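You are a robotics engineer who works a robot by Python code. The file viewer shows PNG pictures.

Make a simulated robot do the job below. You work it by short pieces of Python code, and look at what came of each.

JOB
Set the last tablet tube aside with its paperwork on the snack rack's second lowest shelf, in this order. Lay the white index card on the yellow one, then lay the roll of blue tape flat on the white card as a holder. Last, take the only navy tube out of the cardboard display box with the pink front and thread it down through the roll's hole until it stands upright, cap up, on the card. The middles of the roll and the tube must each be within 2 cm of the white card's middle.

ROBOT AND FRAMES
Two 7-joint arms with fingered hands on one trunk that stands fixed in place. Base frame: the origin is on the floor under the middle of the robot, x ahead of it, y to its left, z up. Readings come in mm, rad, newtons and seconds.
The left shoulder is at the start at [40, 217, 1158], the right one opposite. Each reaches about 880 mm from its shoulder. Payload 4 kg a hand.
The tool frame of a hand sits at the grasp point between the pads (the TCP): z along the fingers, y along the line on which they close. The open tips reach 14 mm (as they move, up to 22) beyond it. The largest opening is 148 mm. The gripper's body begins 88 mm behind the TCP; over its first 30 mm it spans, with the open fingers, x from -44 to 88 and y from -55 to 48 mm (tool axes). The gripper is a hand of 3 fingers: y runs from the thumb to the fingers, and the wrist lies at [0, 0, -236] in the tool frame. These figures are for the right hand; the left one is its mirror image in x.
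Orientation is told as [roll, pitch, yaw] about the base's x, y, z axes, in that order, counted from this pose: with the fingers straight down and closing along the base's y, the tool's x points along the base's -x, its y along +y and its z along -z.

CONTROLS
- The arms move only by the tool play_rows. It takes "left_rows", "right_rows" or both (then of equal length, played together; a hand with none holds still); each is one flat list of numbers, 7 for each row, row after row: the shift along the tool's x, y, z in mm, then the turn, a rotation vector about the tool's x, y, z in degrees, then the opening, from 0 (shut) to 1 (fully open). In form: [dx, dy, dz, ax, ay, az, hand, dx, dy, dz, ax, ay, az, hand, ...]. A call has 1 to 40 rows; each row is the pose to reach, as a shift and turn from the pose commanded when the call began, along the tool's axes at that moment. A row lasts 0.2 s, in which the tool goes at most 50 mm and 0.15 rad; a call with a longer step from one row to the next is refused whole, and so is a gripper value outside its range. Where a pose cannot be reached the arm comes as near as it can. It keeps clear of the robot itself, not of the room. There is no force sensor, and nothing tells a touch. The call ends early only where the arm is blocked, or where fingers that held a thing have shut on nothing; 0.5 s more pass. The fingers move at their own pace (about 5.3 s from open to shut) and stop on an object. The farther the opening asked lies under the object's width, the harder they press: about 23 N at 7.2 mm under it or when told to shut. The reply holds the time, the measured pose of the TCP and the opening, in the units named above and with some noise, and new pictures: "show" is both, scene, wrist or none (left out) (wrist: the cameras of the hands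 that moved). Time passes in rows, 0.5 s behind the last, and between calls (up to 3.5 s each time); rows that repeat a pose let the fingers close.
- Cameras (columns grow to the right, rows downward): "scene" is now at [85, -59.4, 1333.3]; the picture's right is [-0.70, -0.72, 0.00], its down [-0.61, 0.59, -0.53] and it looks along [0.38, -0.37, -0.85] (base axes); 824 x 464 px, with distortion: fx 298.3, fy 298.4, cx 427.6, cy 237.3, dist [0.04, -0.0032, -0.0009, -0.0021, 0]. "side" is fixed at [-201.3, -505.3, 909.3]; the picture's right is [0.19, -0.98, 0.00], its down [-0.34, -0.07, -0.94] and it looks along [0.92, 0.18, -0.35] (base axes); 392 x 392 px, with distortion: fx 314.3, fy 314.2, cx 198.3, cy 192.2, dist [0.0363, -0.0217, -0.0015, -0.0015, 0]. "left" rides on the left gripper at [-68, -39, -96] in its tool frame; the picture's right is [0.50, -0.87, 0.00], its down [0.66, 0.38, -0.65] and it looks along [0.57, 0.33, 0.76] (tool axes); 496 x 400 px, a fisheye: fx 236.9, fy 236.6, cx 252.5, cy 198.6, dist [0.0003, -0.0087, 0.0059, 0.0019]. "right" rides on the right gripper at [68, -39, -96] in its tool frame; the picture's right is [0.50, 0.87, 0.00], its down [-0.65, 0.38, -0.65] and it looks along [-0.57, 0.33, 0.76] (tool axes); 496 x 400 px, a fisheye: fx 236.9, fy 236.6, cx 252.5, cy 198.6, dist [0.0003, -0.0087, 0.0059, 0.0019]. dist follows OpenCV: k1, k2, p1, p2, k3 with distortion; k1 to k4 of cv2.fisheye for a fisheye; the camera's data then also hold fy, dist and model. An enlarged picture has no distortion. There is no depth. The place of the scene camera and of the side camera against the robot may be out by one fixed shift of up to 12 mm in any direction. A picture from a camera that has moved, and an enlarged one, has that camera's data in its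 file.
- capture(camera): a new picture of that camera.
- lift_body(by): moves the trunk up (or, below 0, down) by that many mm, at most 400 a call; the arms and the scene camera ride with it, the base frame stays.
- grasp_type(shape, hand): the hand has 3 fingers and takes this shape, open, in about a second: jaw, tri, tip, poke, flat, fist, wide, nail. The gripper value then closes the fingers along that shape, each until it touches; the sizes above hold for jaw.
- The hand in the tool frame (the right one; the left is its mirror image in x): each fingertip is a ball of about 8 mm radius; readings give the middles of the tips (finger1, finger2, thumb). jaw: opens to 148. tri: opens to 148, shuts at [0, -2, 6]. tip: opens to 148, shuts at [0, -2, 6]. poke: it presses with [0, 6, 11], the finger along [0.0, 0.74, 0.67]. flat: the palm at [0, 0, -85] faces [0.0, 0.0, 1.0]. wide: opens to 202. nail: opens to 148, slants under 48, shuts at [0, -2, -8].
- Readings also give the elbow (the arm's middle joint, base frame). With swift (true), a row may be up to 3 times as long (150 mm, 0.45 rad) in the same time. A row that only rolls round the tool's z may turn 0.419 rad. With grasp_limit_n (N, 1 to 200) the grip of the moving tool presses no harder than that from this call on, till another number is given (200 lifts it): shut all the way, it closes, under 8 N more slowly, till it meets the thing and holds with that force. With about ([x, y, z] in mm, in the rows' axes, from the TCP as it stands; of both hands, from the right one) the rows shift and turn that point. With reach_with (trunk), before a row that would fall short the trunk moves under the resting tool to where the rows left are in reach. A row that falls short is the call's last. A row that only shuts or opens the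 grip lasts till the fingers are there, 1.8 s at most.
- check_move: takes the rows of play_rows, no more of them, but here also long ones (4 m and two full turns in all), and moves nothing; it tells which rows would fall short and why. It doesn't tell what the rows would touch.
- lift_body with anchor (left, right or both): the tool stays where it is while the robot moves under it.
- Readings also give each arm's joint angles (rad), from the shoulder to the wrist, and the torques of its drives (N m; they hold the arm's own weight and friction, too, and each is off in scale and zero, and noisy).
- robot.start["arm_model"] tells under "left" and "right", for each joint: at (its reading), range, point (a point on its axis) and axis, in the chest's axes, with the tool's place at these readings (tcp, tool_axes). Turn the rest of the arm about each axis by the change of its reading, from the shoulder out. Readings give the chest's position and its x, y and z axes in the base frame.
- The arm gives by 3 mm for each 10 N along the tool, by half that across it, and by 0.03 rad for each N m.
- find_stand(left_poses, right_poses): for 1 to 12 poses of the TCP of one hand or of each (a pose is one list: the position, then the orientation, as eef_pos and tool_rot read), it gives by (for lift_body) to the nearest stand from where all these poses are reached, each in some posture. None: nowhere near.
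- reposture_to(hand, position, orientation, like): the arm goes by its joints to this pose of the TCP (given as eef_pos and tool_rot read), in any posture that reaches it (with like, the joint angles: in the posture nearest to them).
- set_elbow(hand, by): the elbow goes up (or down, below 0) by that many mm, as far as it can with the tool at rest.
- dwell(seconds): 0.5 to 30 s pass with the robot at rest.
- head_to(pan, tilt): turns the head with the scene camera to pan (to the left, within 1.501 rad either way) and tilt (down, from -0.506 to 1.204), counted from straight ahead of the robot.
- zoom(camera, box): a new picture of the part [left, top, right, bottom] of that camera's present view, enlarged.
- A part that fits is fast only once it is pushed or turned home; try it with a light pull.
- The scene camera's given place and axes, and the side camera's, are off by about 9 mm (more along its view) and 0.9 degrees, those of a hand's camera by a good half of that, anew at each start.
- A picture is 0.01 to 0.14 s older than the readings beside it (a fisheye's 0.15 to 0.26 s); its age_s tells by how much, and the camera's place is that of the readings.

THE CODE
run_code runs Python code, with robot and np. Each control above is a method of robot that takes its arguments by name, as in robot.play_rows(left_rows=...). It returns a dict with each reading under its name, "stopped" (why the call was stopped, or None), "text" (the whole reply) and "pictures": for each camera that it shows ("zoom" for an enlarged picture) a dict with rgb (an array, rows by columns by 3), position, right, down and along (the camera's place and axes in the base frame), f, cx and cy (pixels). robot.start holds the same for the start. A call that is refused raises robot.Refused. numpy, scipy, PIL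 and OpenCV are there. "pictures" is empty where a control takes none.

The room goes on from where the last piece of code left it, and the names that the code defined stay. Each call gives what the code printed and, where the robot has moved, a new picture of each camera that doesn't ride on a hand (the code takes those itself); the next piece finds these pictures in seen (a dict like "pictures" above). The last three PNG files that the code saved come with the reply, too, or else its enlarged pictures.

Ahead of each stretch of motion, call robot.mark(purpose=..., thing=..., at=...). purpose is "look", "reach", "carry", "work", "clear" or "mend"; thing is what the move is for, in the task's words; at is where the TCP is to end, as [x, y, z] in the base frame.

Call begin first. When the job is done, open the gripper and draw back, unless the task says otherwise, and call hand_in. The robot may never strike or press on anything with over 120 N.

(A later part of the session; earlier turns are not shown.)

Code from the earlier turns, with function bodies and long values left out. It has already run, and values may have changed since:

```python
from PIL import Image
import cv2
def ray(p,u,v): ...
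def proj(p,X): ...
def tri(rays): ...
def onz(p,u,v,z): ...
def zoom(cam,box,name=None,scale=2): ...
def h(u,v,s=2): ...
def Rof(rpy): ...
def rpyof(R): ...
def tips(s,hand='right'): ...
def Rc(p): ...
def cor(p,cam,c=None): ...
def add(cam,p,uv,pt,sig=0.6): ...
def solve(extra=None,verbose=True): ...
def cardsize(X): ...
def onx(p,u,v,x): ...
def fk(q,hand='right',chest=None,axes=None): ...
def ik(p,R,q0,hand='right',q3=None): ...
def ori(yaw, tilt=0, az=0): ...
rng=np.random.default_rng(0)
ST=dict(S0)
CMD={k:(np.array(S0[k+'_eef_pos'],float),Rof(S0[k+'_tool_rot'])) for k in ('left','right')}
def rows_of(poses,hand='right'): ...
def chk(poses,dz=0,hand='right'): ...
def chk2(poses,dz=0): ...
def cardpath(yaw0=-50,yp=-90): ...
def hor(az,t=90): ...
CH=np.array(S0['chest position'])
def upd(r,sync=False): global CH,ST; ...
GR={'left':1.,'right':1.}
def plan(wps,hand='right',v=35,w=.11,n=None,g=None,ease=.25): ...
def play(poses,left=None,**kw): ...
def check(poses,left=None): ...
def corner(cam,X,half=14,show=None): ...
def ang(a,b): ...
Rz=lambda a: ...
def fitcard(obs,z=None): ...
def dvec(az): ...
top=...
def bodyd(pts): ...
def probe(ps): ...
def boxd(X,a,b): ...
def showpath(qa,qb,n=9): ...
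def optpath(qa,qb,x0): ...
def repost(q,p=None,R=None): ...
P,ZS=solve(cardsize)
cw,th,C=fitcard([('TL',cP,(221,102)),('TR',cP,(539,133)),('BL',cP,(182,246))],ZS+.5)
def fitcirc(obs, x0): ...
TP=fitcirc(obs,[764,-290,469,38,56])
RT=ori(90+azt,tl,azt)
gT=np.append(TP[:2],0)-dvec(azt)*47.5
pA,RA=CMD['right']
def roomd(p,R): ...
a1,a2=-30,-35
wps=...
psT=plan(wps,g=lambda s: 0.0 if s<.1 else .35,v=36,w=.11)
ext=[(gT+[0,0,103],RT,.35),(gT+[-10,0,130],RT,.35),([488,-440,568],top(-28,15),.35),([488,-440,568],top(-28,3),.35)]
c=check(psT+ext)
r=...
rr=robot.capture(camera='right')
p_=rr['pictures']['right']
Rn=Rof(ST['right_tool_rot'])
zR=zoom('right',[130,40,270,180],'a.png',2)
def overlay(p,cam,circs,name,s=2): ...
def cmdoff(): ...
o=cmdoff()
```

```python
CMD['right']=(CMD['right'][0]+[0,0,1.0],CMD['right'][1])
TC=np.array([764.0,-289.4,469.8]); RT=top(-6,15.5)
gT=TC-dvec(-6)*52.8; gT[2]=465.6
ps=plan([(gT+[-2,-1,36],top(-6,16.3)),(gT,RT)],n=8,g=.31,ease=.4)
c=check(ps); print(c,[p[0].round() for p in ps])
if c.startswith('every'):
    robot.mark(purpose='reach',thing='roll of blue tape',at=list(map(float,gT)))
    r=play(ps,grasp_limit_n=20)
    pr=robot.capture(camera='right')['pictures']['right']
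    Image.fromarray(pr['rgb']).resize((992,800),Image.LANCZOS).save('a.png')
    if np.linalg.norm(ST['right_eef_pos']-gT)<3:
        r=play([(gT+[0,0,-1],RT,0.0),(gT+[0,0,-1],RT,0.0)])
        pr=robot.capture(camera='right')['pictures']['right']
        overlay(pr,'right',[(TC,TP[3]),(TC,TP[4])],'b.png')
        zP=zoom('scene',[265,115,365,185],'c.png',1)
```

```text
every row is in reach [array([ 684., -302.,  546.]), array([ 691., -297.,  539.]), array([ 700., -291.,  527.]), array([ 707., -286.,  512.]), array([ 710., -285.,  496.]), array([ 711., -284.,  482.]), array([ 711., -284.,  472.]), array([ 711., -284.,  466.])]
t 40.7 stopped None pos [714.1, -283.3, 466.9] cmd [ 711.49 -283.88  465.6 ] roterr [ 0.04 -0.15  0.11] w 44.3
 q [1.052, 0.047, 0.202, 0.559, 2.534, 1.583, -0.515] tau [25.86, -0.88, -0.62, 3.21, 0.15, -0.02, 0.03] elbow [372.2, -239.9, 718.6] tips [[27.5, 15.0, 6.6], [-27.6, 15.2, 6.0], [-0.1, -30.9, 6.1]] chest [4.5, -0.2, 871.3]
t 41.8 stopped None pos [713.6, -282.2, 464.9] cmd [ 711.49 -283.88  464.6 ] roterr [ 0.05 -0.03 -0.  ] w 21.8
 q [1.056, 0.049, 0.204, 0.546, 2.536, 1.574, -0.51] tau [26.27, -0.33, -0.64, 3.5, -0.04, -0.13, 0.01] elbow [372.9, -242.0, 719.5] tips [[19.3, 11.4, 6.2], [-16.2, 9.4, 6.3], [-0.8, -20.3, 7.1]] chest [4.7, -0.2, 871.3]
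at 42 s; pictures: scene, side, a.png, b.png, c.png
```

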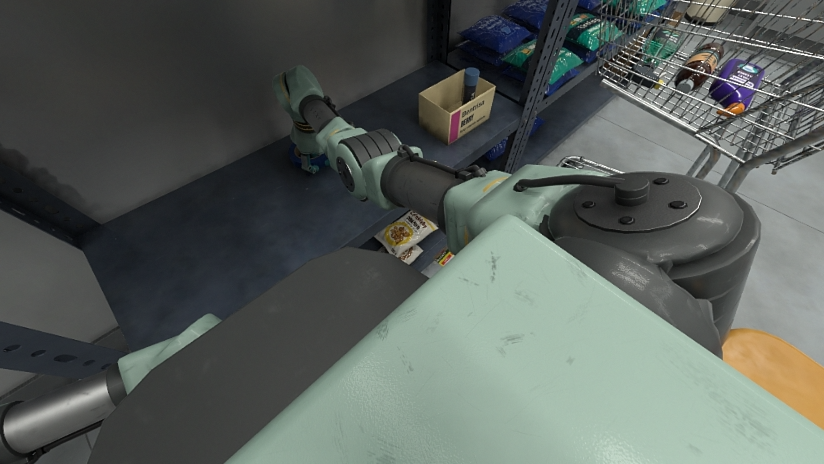

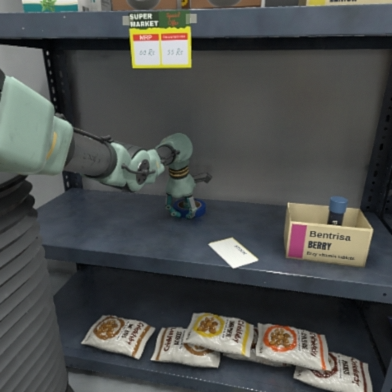

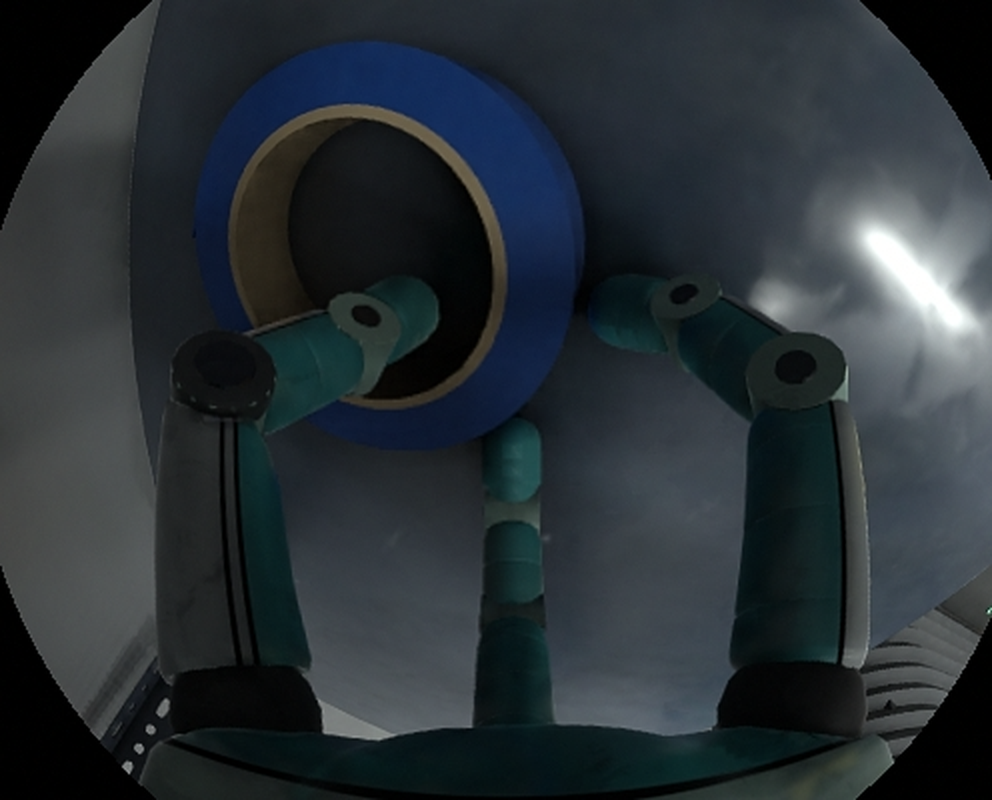

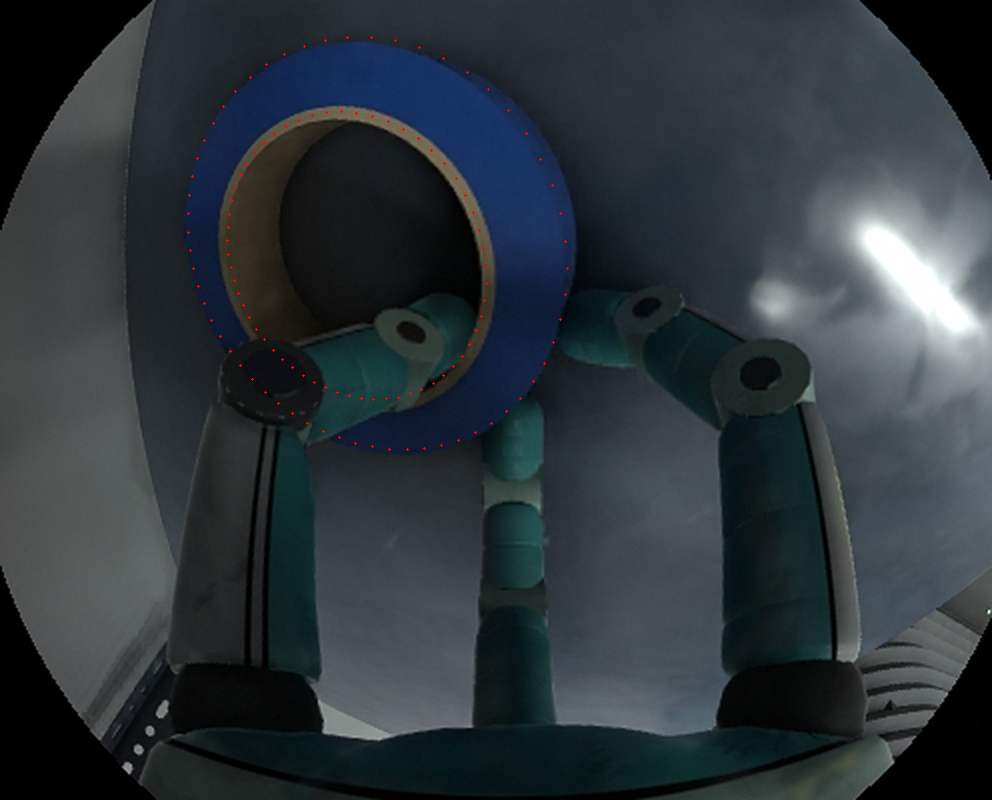

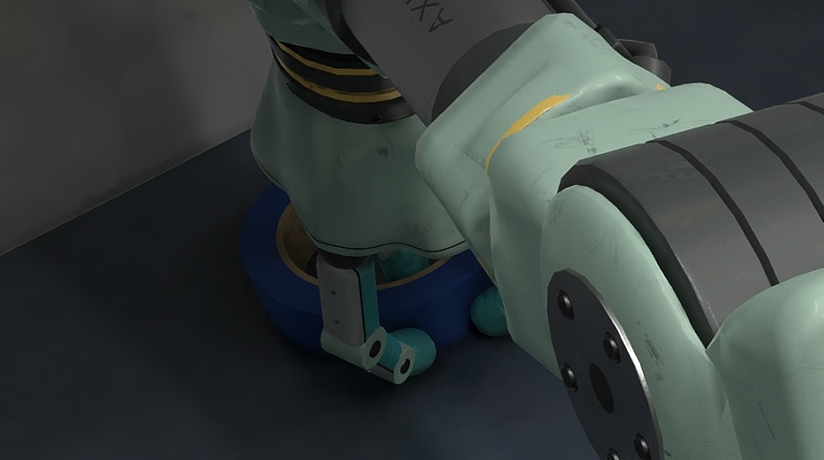

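```python
WC=np.array([cw[0],cw[1],ZS+.5])
sel=None
for azp in (-25,-35,-12):
    pl_=WC-dvec(azp)*51; pl_[2]=465.5
    ps=plan([(gT+[-8,-2,28],top(-7,15.5)),((gT+pl_)/2+[0,0,48],top((azp-6)/2,15.5)),(pl_+[0,0,32],top(azp,15.5))],g=0.0,v=26)
    c=check(ps+[(pl_,top(azp,15.5),0),(pl_,top(azp,8),0),(pl_,top(azp,22),0)]); print(azp,len(ps),c[:200])
    if c.startswith('every'): sel=ps; break
if sel:
    robot.mark(purpose='carry',thing='roll of blue tape',at=list(map(float,pl_)))
    r=play(sel)
    pr=robot.capture(camera='right')['pictures']['right']
    Rn=Rof(ST['right_tool_rot']); tl_=RT.T@(TC-np.array([713.6,-282.2,464.9]))
    overlay(pr,'right',[(ST['right_eef_pos']+Rn@tl_,TP[3],Rn@RT.T),(ST['right_eef_pos']+Rn@tl_,TP[4],Rn@RT.T)],'b.png')
    zM=zoom('side',[170,170,300,300],'a.png',2)
```

```text
-25 15 every row is in reach
t 44.2 stopped stopped in row 10 (right hand): the held thing left the tool; the commanded pose is now the measured one pos [577.0, -377.5, 512.2] cmd [ 484.08 -439.14  497.5 ] roterr [ 0.09 -0.25  7.59] w 0.0
 q [0.634, 0.262, 0.124, 1.529, 2.311, 2.466, -0.833] tau [21.69, 2.57, 0.03, 3.61, -0.09, 0.04, -0.06] elbow [269.3, -314.5, 604.4] tips [[7.9, 4.7, 7.1], [-8.0, 4.4, 7.2], [-0.3, -7.1, 7.6]] chest [4.5, -0.7, 871.0]
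time: 44.2
left_eef_pos: [323.9, 79.0, 409.3]
left_tool_rot: [0.001, 0.001, -0.001]
left_grip_width: 147.8
left_shape: jaw
left_fingertips: [[-70.9, 40.8, 5.3], [70.8, 41.4, 5.9], [0.0, -82.1, 5.8]]
left_joint angles: [1.173, 0.435, -1.92, 2.073, -2.623, 1.585, -0.262]
left_joint torques: [14.89, -0.63, 6.37, 3.13, -0.1, 0.05, 0.23]
left_elbow: [351.5, 346.6, 730.2]
right_eef_pos: [577.0, -377.5, 512.2]
right_tool_rot: [-0.274, -0.003, 1.267]
right_grip_width: 0.0
right_shape: jaw
right_fingertips: [[7.9, 4.7, 7.1], [-8.0, 4.4, 7.2], [-0.3, -7.1, 7.6]]
right_joint angles: [0.634, 0.262, 0.124,
at 45 s; pictures: scene, side, b.png, a.png
```

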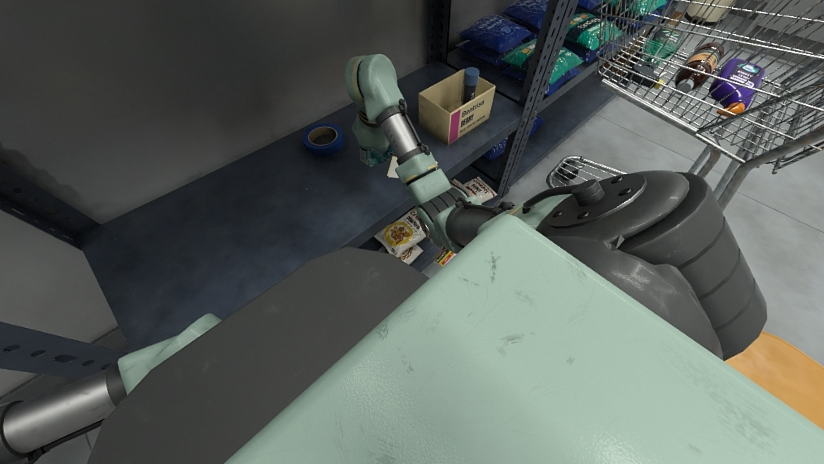

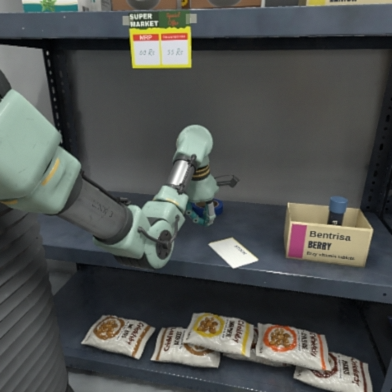

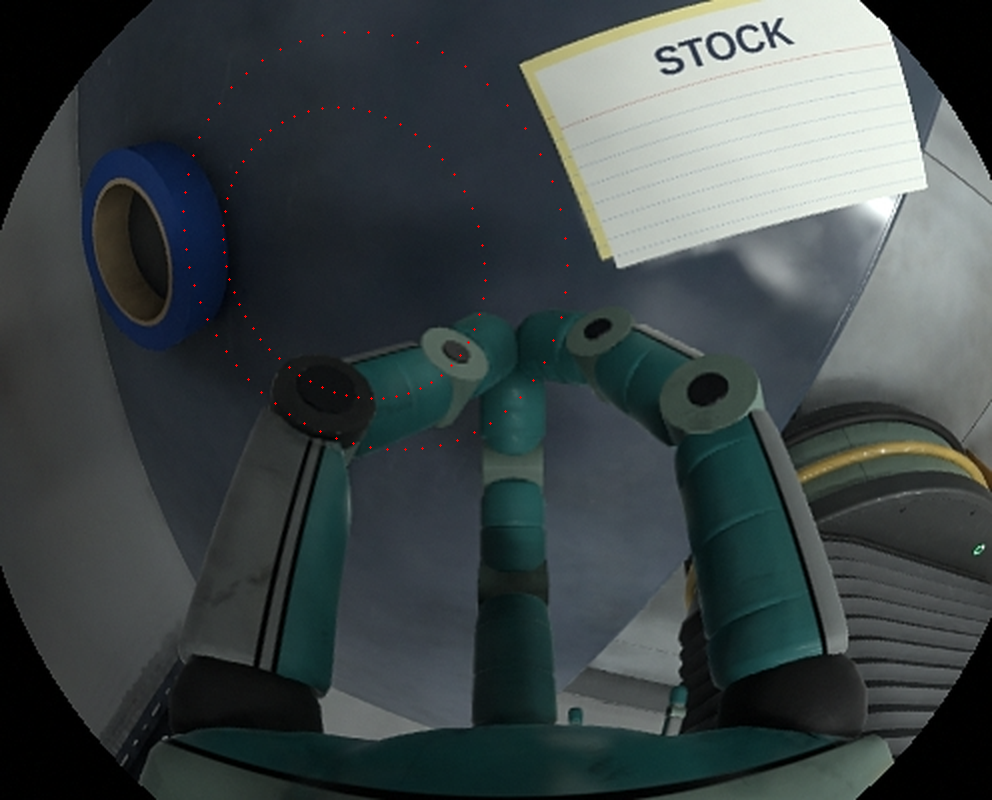

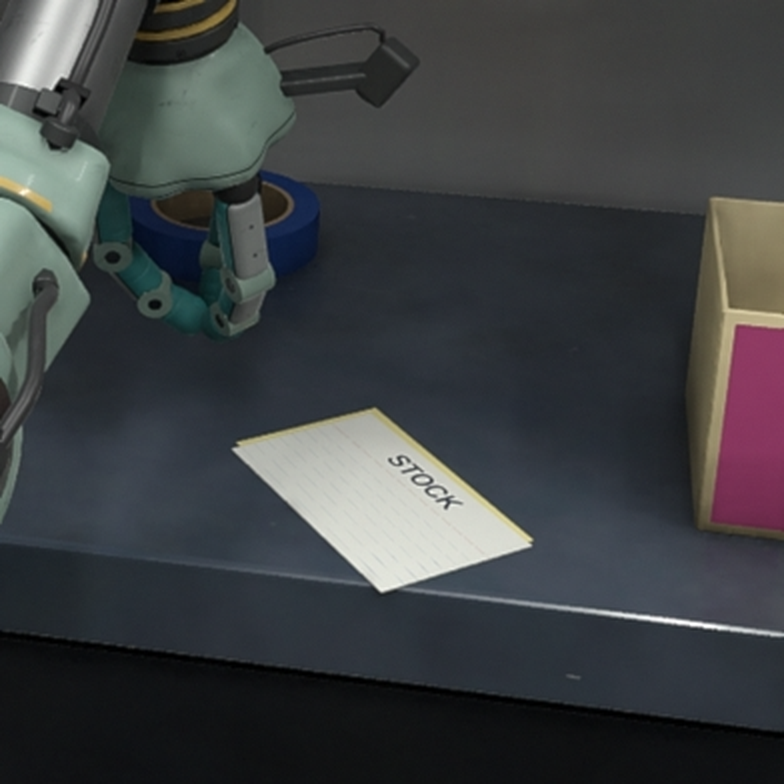

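```python
upd(r,True); GR['right']=0.0
o=cmdoff(); print(o); CMD['right']=(CMD['right'][0]+o,CMD['right'][1])
zP=zoom('scene',[285,115,365,165],'a.png',1)
zR=zoom('right',[25,55,135,190],'b.png',2)
cM=cor(zM,'side'); fitcard([('BL',cM,h(232,448)),('BR',cM,h(381,592)),('TR',cM,h(533,544))],ZS+.5)
def core(p):
    im=p['rgb'].astype(int); m=((im[...,0]-im[...,2])>14).astype(np.uint8)
    m=cv2.morphologyEx(m,cv2.MORPH_CLOSE,np.ones((3,3)))
    cn=max(cv2.findContours(m,cv2.RETR_EXTERNAL,cv2.CHAIN_APPROX_NONE)[0],key=cv2.contourArea)
    hull=cv2.convexHull(cn)[:,0]; return hull[::max(1,len(hull)//12)].astype(float)
obs=[(cor(zP,'scene'),q,0) for q in core(zP)]+[(cor(zR,'right'),q,0) for q in core(zR)]
T2=fitcirc(obs,[764,-330,469.8,41])
```

```text
t 44.2 stopped stopped in row 10 (right hand): the held thing left the tool; the commanded pose is now the measured one pos [577.0, -377.5, 512.2] cmd [ 577.  -377.5  512.2] roterr [0. 0. 0.] w 0.0
 q [0.634, 0.262, 0.124, 1.529, 2.311, 2.466, -0.833] tau [21.69, 2.57, 0.03, 3.61, -0.09, 0.04, -0.06] elbow [269.3, -314.5, 604.4] tips [[7.9, 4.7, 7.1], [-8.0, 4.4, 7.2], [-0.3, -7.1, 7.6]] chest [4.5, -0.7, 871.0]
[-1.74  0.41  1.04]
centre [ 530.68 -460.71] angle -141.64195833384838 res [0.2  0.62 0.51] {'TL': array([ 604.12, -451.18]), 'TR': array([ 504.53, -529.99]), 'BR': array([ 457.24, -470.24]), 'BL': array([ 556.83, -391.42])}
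[ 787.57 -346.94  469.31   40.33] [ 1.2  1.   0.6  0.1 -0.5 -0.8 -0.8 -0.3  0.2  0.8  1.   1.3  1.3 -0.7 -0.5  0.1  0.3  0.6  0.9  0.7 -0.4 -1.1 -1.5 -1.5 -1.1 -1. ]
at 45 s; pictures: scene, side, a.png, b.png
```

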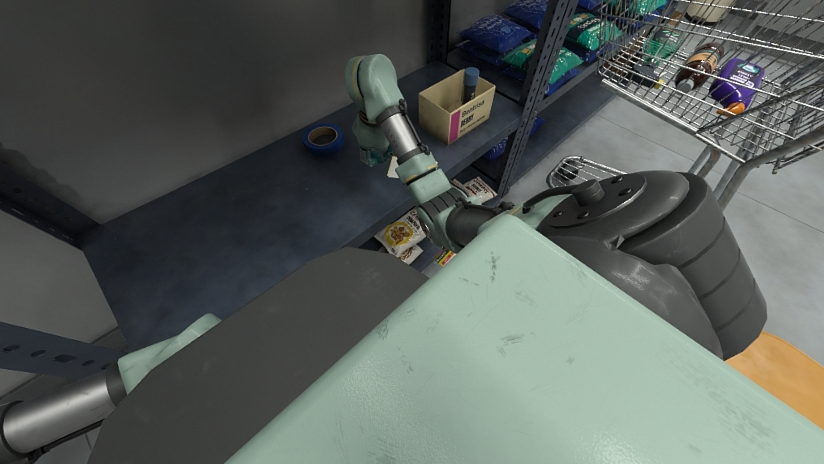

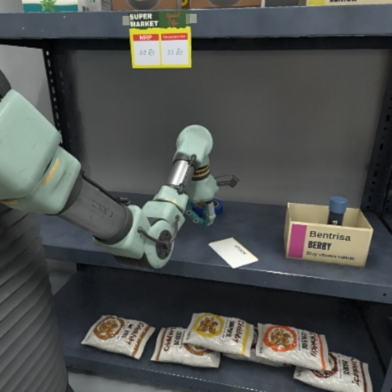

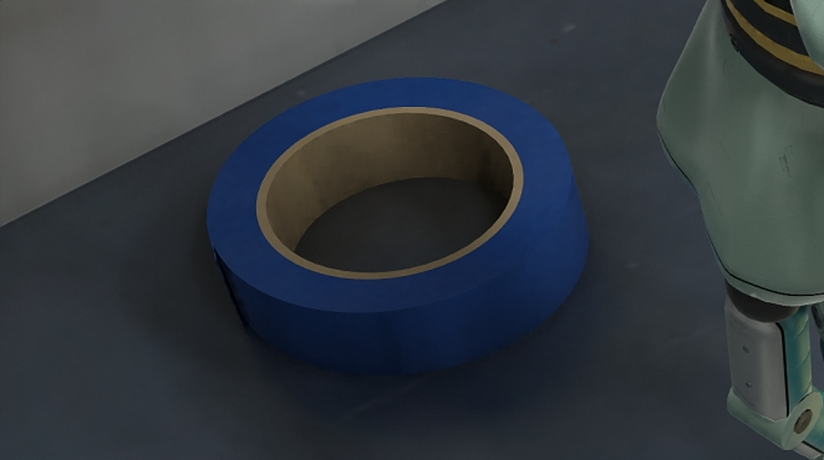

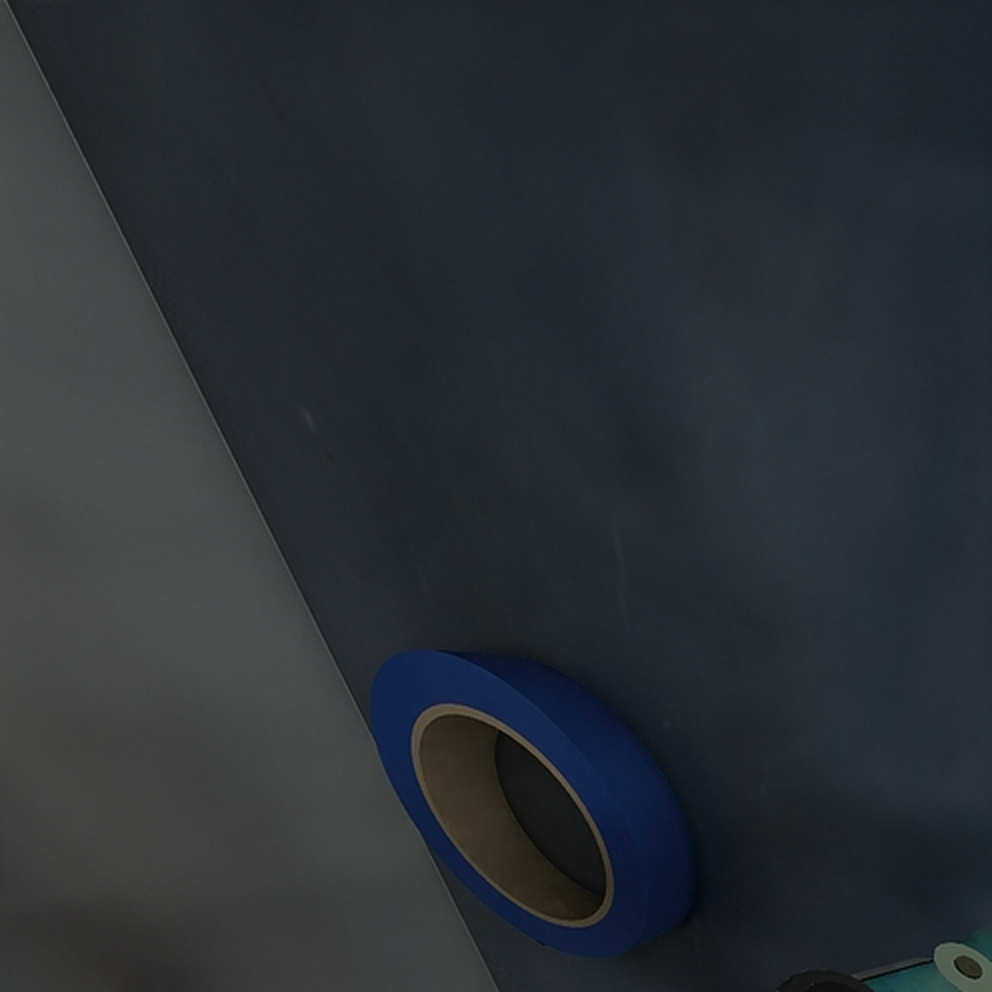

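```python
TC=np.array([787.6,-346.9,469.8]); azh=-9
def hook(cen,t,rr,clear=0,dz=0):
    s,c_=np.sin(np.radians(t)),np.cos(np.radians(t))
    p=np.array(cen,float)-dvec(azh)*(29.8-clear+rr*c_+6*s); p[2]=455.8+6*c_+rr/2*s+dz
    return p,top(azh,t),(2*rr-16)/148
for t in (20,21,22,23): print(t,chk([hook(TC,t,30,5)])[:120])
p1,R1,g1=hook(TC,22.5,30,5)
ps=plan([([680,-345,512],top(-11,20)),(p1+[-3,0,30],top(azh,22.5)),(p1,R1)],n=12,g=g1,ease=.35)
c=check(ps); print(c,[p[0].round() for p in ps])
if c.startswith('every'):
    robot.mark(purpose='mend',thing='roll of blue tape',at=list(map(float,p1)))
    r=play(ps)
    pr=robot.capture(camera='right')['pictures']['right']
    overlay(pr,'right',[(TC,TP[3]),(TC,TP[4])],'b.png'); print(tips(ST))
```

```text
20 right hand would fall short: row 1 (row 1: the arm is stretched; short by 4.0 mm and 0.0 rad; no clear posture reaches t
21 every row is in reach
22 every row is in reach
23 every row is in reach
every row is in reach [array([ 582., -374.,  513.]), array([ 592., -370.,  513.]), array([ 606., -365.,  513.]), array([ 625., -359.,  513.]), array([ 646., -352.,  513.]), array([ 667., -347.,  512.]), array([ 690., -343.,  511.]), array([ 716., -340.,  506.]), array([ 730., -338.,  498.]), array([ 732., -338.,  487.]), array([ 733., -338.,  475.]), array([ 733., -338.,  467.])]
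t 47.5 stopped None pos [736.6, -337.1, 468.6] cmd [ 733.46 -338.33  467.08] roterr [-0.08 -0.12  0.25] w 44.0
 q [1.089, 0.098, 0.382, 0.459, 2.515, 1.335, -0.485] tau [27.24, 0.02, -0.98, 3.48, 0.01, -0.16, 0.03] elbow [377.3, -262.1, 729.6] tips [[25.4, 14.8, 5.6], [-26.2, 16.0, 5.7], [0.0, -30.0, 5.8]] chest [4.7, -0.4, 871.0]
[[ 721.36 -360.46  457.76]
 [ 728.16 -309.3   457.16]
 [ 766.17 -341.65  474.79]]
at 48 s; pictures: scene, side, b.png
```

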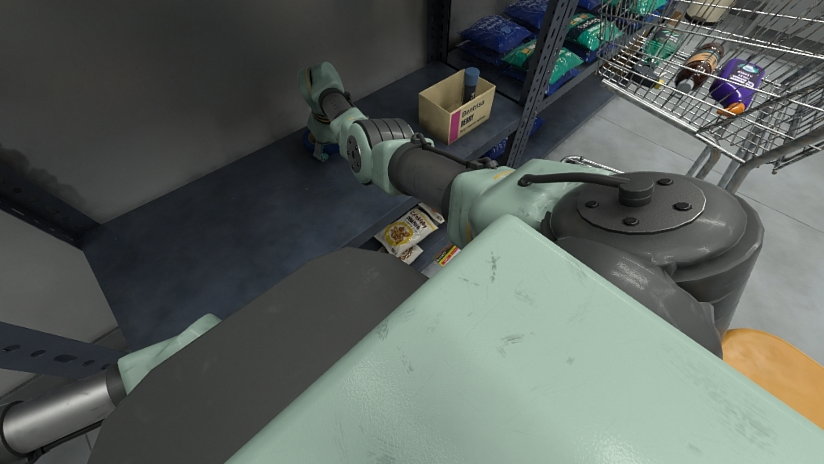

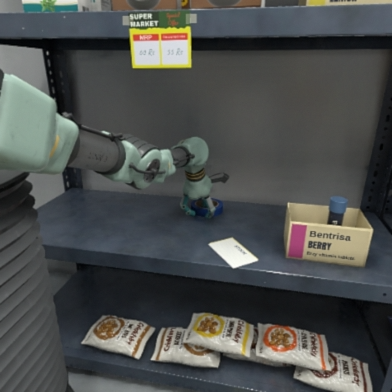

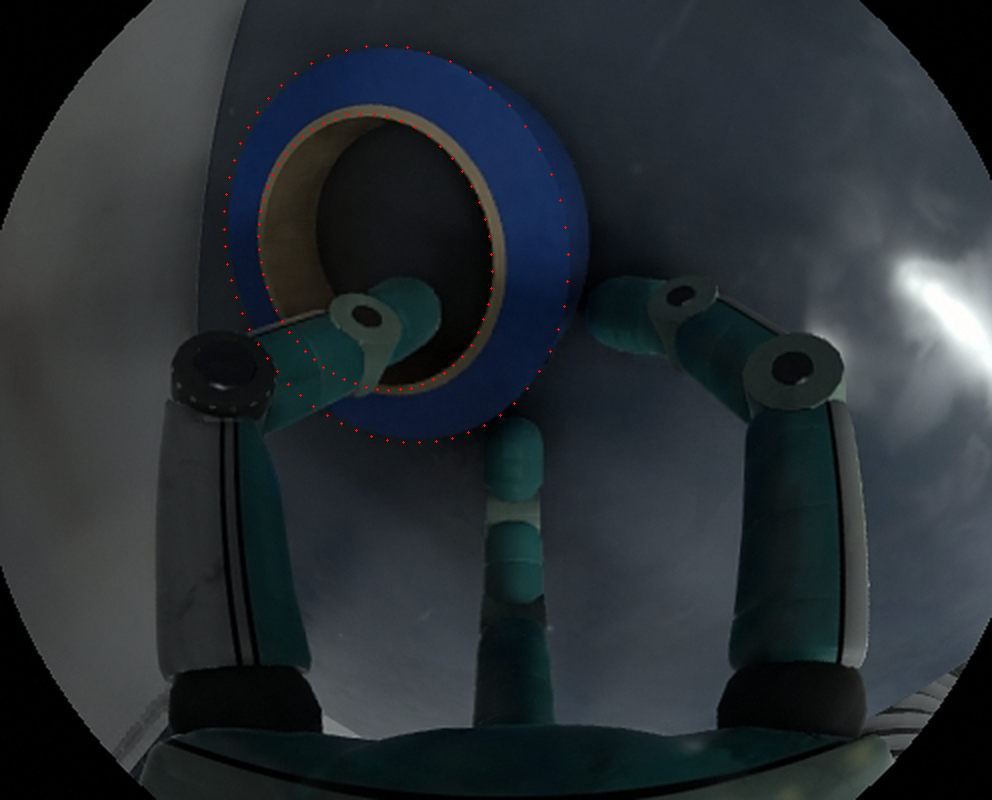

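```python
ps=[hook(TC,21,25.5,.5,-.8)]
for s in (3,9,19,33,50,69,88,107,124,138,149,155):
    ps.append(hook(TC-dvec(azh)*s,20.4*(1-s/155)**1.5,25.5,0,-.8+min(1,s/50)*2.3))
c=check(ps); print(c,ps[-1][0])
if c.startswith('every'):
    robot.mark(purpose='mend',thing='roll of blue tape',at=list(map(float,ps[-1][0])))
    r=play(ps)
    TC=TC-dvec(azh)*155
    pr=robot.capture(camera='right')['pictures']['right']
    overlay(pr,'right',[(TC,TP[3]),(TC,TP[4])],'b.png'); print(tips(ST),TC)
```

```text
every row is in reach [ 579.89 -314.    463.3 ]
t 51.4 stopped None pos [580.4, -314.7, 462.8] cmd [ 579.89 -314.    463.3 ] roterr [-0.06 -0.4   0.19] w 33.7
 q [0.761, 0.101, 0.173, 1.175, 2.112, 2.498, -1.038] tau [23.09, 1.04, -0.94, 4.15, -0.21, 0.22, -0.07] elbow [313.0, -258.8, 630.5] tips [[22.2, 12.4, 5.7], [-21.6, 13.4, 6.0], [-0.4, -25.7, 5.7]] chest [4.7, -0.4, 871.2]
[[ 564.79 -334.74  457.01]
 [ 570.51 -291.31  456.71]
 [ 605.9  -318.25  457.28]] [ 634.51 -322.65  469.8 ]
at 51 s; pictures: scene, side, b.png
```

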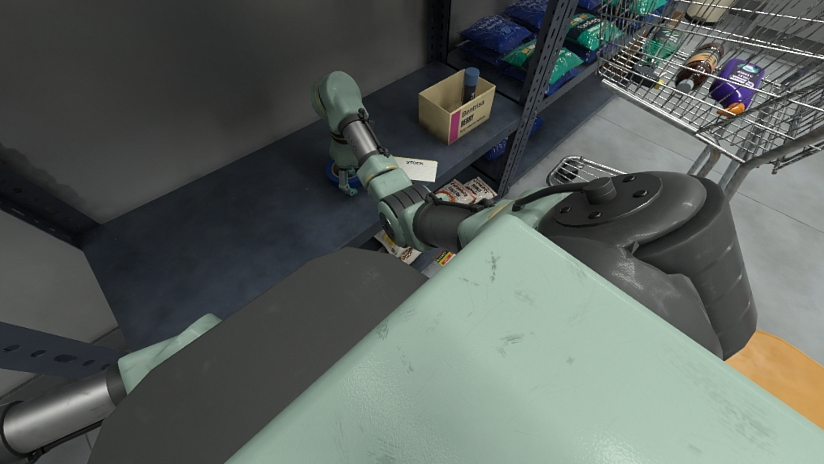

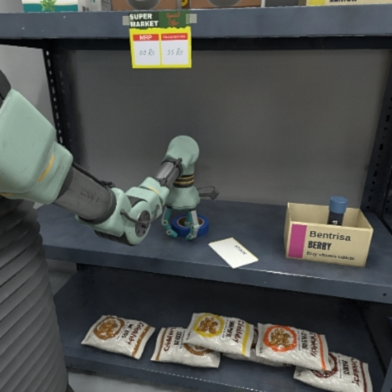

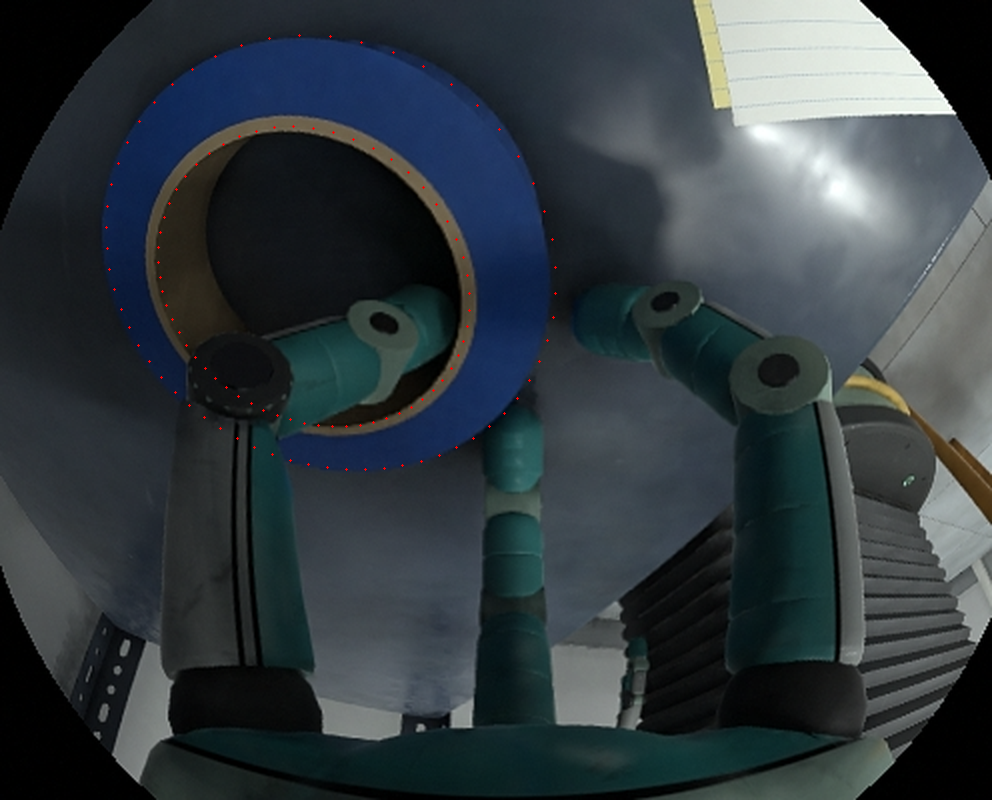

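```python
TC=np.array([635.7,-322.7,469.8]); pA,RA=CMD['right']
g2=np.array([TC[0]-.8,TC[1],463.4])
ps=plan([(pA+[4,-.5,26],RA),(g2+[-25,4,34],RA),(g2+[0,0,29],RA)],n=15,g=.9)
c=check(ps+[(g2,RA,.9),(g2+[0,0,25],RA,.9),(WC+[0,0,40],ori(72),.9),(WC+[0,0,18],ori(72),.9)]); print(c)
if c.startswith('every'):
    robot.mark(purpose='reach',thing='roll of blue tape',at=list(map(float,g2)))
    r=play(ps)
    if ST['right_grip_width']>126:
        r=play(plan([(g2,RA)],n=4,ease=.4))
        if np.linalg.norm(ST['right_eef_pos']-g2)<3.5:
            r=play([(g2,RA,.66),(g2,RA,.66)],grasp_limit_n=12)
    pr=robot.capture(camera='right')['pictures']['right']
    overlay(pr,'right',[(TC,TP[3]),(TC,TP[4])],'b.png'); print(tips(ST),TC)
    zM=zoom('side',[145,175,245,275],'a.png',2)
```

```text
every row is in reach
t 54.7 stopped None pos [635.5, -322.7, 491.2] cmd [ 634.9 -322.7  492.4] roterr [ 0.06 -0.01  0.13] w 132.8
 q [1.0, 0.087, 0.271, 0.796, 2.166, 2.225, -0.897] tau [27.67, -0.56, -0.76, 4.07, -0.01, 0.03, 0.04] elbow [361.3, -253.1, 702.9] tips [[63.8, 37.3, 5.1], [-65.3, 38.3, 6.3], [-0.1, -74.6, 6.2]] chest [5.0, -0.4, 871.2]
t 56.0 stopped None pos [635.8, -322.8, 462.3] cmd [ 634.9 -322.7  463.4] roterr [ 0.04 -0.12  0.13] w 132.8
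 q [0.997, 0.079, 0.328, 0.709, 2.21, 2.07, -0.82] tau [26.47, 0.46, -1.34, 4.26, -0.11, 0.17, -0.04] elbow [361.1, -253.6, 700.3] tips [[63.8, 37.3, 5.1], [-65.3, 38.3, 6.3], [-0.1, -74.6, 6.2]] chest [5.0, -0.5, 871.2]
t 57.1 stopped None pos [635.6, -323.1, 462.2] cmd [ 634.9 -322.7  463.4] roterr [ 0.04 -0.12  0.13] w 106.0
 q [0.997, 0.079, 0.328, 0.71, 2.21, 2.07, -0.82] tau [27.7, -0.31, -1.3, 4.13, -0.04, 0.07, -0.04] elbow [361.4, -255.4, 698.5] tips [[50.5, 27.6, 5.7], [-50.3, 30.2, 6.4], [0.6, -66.0, 7.0]] chest [5.0, -0.5, 871.2]
[[ 600.56 -368.74  456.39]
 [ 613.53 -268.74  455.79]
 [ 700.73 -333.86  455.33]] [ 635.7 -322.7  469.8]
at 57 s; pictures: scene, side, b.png, a.png
```

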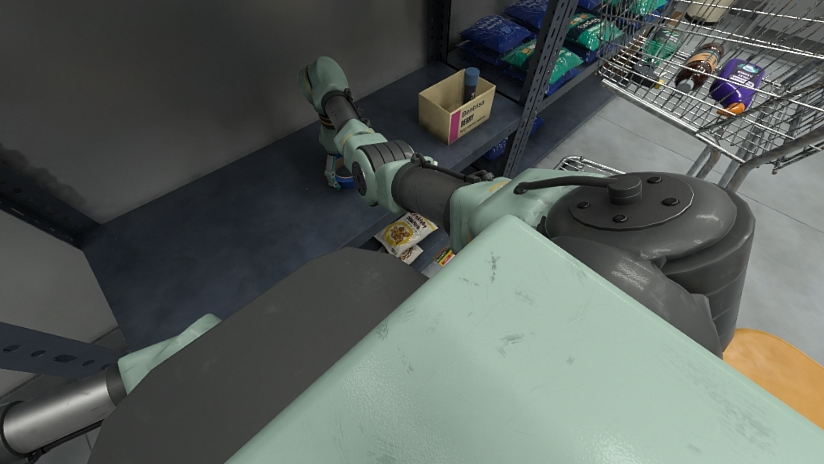

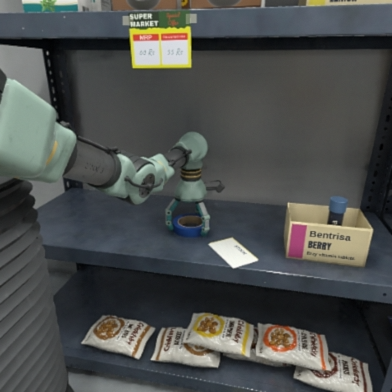

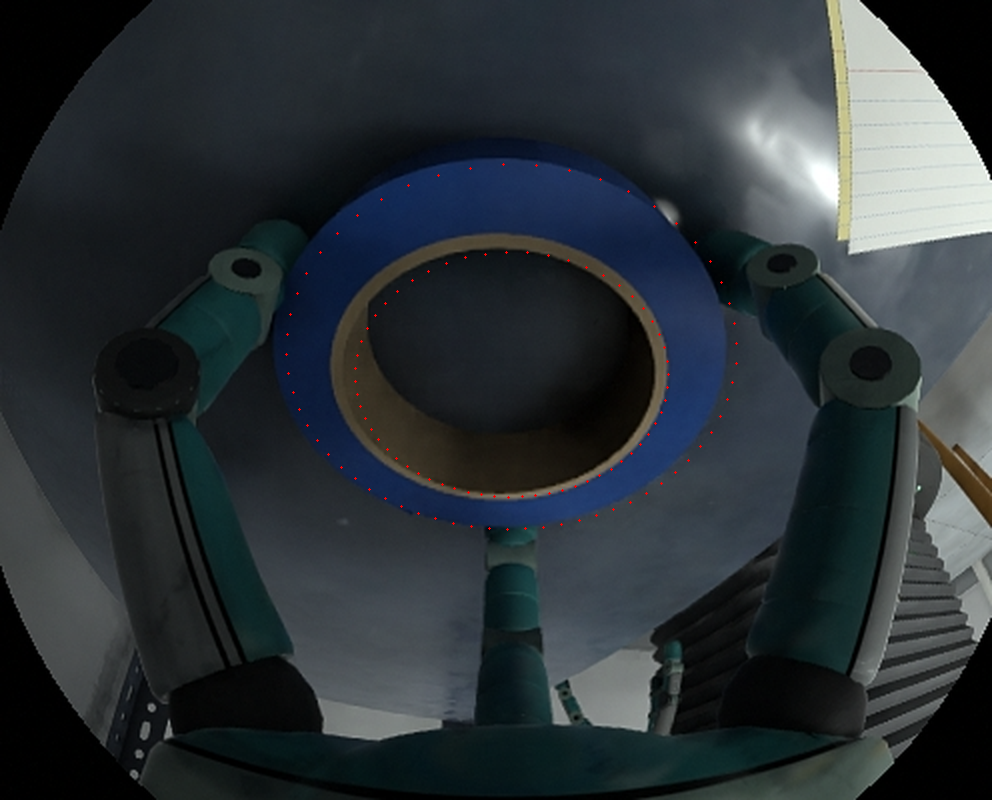

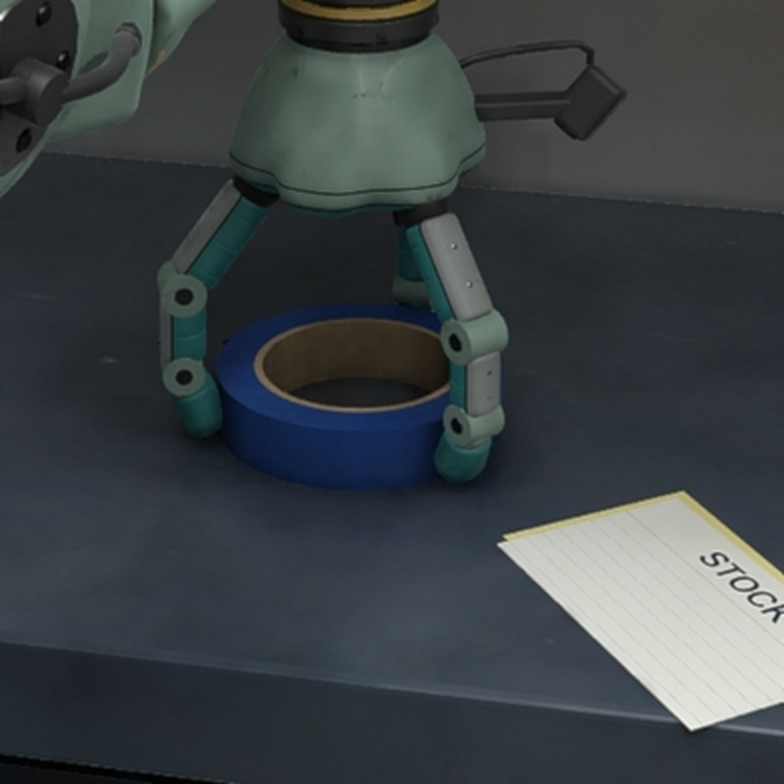

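```python
pA,RA=CMD['right']; RB=ori(72)
put=np.array([530.6,-460.7,0])+RB@np.array([0,3.3,0]); put[2]=463.4
ps=plan([(pA+[-5,-5,20],RA),((pA+put)/2+[0,0,28],ori(76.5)),(put+[0,0,13],RB)],g=.66,n=13,ease=.3)
c=check(ps+[(put,RB,.66)]); print(c,[p[0].round() for p in ps])
if c.startswith('every'):
    robot.mark(purpose='carry',thing='roll of blue tape',at=list(map(float,put)))
    r=play(ps)
    pr=robot.capture(camera='right')['pictures']['right']
    cc=np.array([530.6,-460.7,ST['right_eef_pos'][2]+7.6])
    overlay(pr,'right',[(cc,TP[3]),(cc,TP[4])],'b.png'); print(tips(ST))
    zM=zoom('side',[185,195,285,295],'a.png',2)
```

```text
every row is in reach [array([ 634., -324.,  470.]), array([ 632., -326.,  480.]), array([ 627., -331.,  485.]), array([ 618., -343.,  488.]), array([ 605., -359.,  490.]), array([ 592., -377.,  491.]), array([ 579., -394.,  491.]), array([ 568., -409.,  490.]), array([ 556., -423.,  488.]), array([ 545., -437.,  484.]), array([ 537., -448.,  481.]), array([ 531., -455.,  478.]), array([ 527., -460.,  476.])]
t 60.2 stopped None pos [527.0, -458.6, 475.9] cmd [ 527.46 -459.68  476.4 ] roterr [0.27 0.09 0.08] w 105.6
 q [0.703, 0.349, 0.29, 1.211, 2.147, 2.608, -1.175] tau [21.76, 4.77, 0.21, 3.81, -0.02, 0.02, 0.03] elbow [282.7, -350.8, 629.2] tips [[50.5, 27.6, 5.7], [-51.6, 28.6, 6.0], [0.6, -66.0, 7.0]] chest [4.6, -1.1, 871.3]
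[[ 485.19 -498.13  470.08]
 [ 515.66 -400.68  470.19]
 [ 589.6  -479.45  468.7 ]]
at 60 s; pictures: scene, side, b.png, a.png
```

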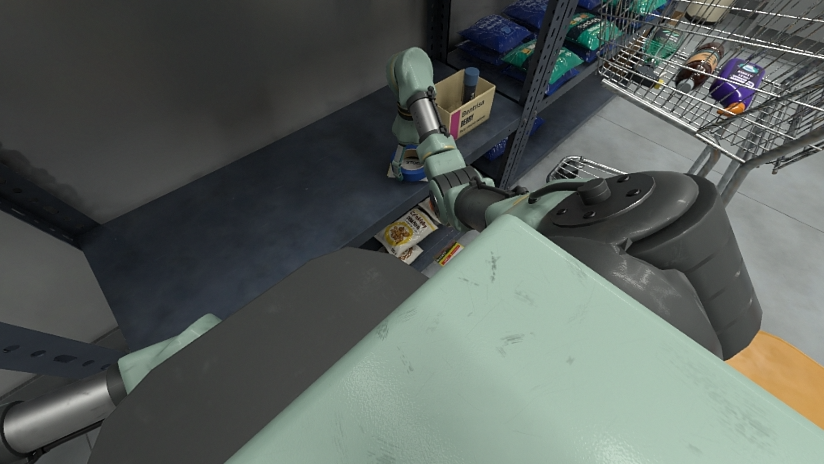

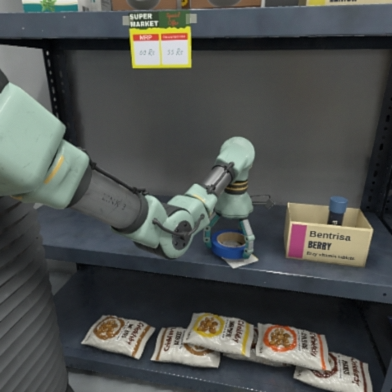

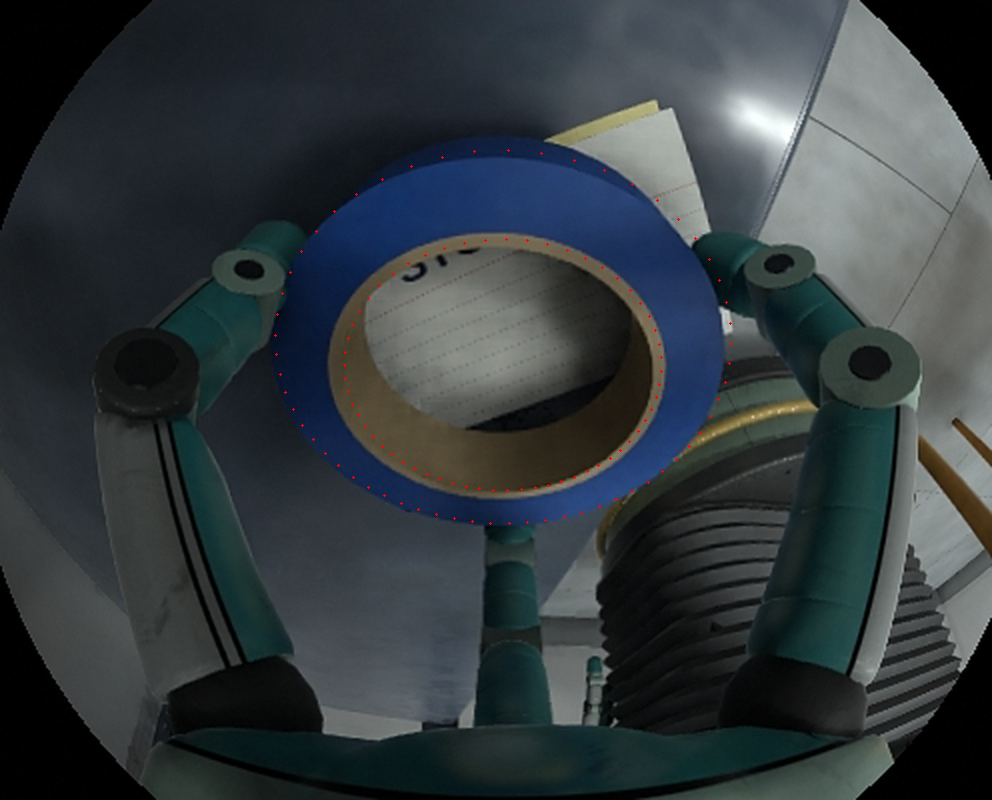

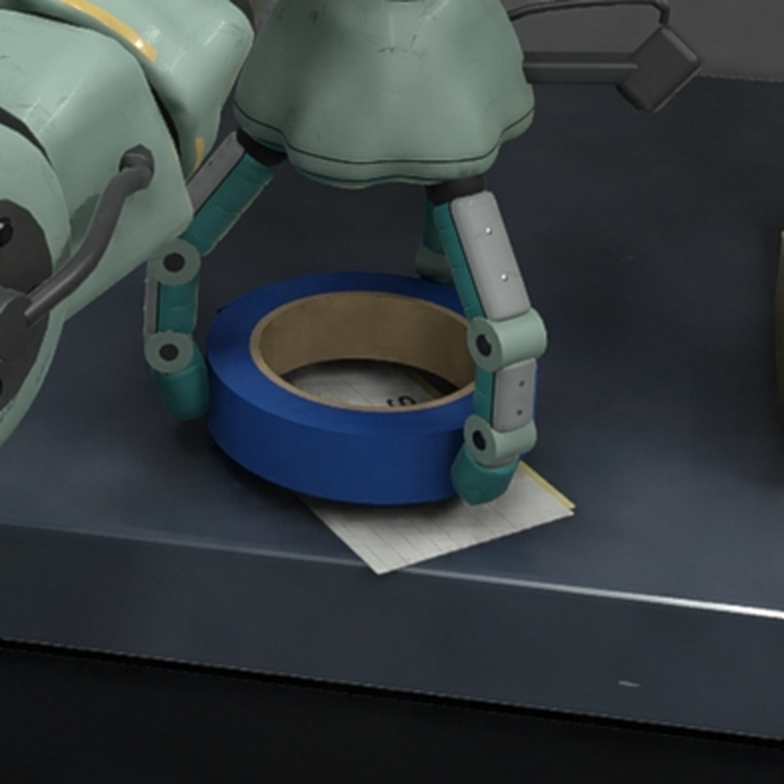

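```python
put2=put+[0,-1,.3]
robot.mark(purpose='carry',thing='roll of blue tape',at=list(map(float,put2)))
r=play(plan([(put2,RB)],n=4,g=.66,ease=.45))
robot.mark(purpose='clear',thing='roll of blue tape',at=list(map(float,put2+[0,0,36])))
r=play([(put2,RB,.85),(put2+[0,0,4],RB,.85),(put2+[1,0,15],RB,.85),(put2+[2,0,28],RB,.85),(put2+[2,0,36],RB,.85)])
pr=robot.capture(camera='right')['pictures']['right']
cc=np.array([530.6,-460.7,470.6])
overlay(pr,'right',[(cc,TP[3]),(cc,TP[4])],'b.png')
zM=zoom('side',[185,195,285,295],'a.png',2)
TU=P['cap'].copy()
def tp(cen,R): return np.array(cen,float)-R[:,2]*6
RU=top(-43,20.5); gU=tp([TU[0],TU[1],572],RU)
base=[([520,-520,610],top(-25,12)),([540,-640,650],top(-38,22)),(gU+[0,0,55],top(-43,22)),(gU,RU),(gU+[0,0,40],top(-43,22)),(gU+[0,20,85],top(-35,32)),([545,-620,695],top(-30,38)),([520,-540,690],top(-28,38))]
print(chk(base+[([531,-461,615],top(-25,20)),([531,-461,576],top(-25,20)),([510,-450,640],top(-25,25))]))
print(chk(base+[([531,-461,615],top(-25,0)),([531,-461,576],top(-25,0)),([531,-461,635],top(-25,10))]))
```

```text
t 61.3 stopped None pos [527.6, -461.2, 464.0] cmd [ 527.46 -460.68  463.7 ] roterr [ 0.24 -0.02  0.08] w 105.6
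 q [0.702, 0.326, 0.335, 1.183, 2.161, 2.529, -1.148] tau [21.94, 3.79, 0.01, 3.95, -0.02, 0.01, 0.02] elbow [284.2, -340.5, 628.4] tips [[50.5, 27.6, 5.7], [-51.6, 28.6, 6.0], [0.6, -66.0, 7.0]] chest [4.5, -0.9, 871.3]
t 63.6 stopped None pos [529.5, -461.7, 499.2] cmd [ 529.46 -460.68  499.7 ] roterr [0.18 0.   0.08] w 126.2
 q [0.719, 0.401, 0.216, 1.241, 2.121, 2.742, -1.23] tau [22.18, 4.94, 0.16, 3.64, -0.07, 0.21, -0.1] elbow [280.2, -364.9, 640.3] tips [[60.9, 34.2, 6.6], [-60.7, 34.5, 6.2], [0.1, -70.6, 6.4]] chest [4.5, -1.0, 871.3]
every row is in reach
every row is in reach
at 64 s; pictures: scene, side, b.png, a.png
```

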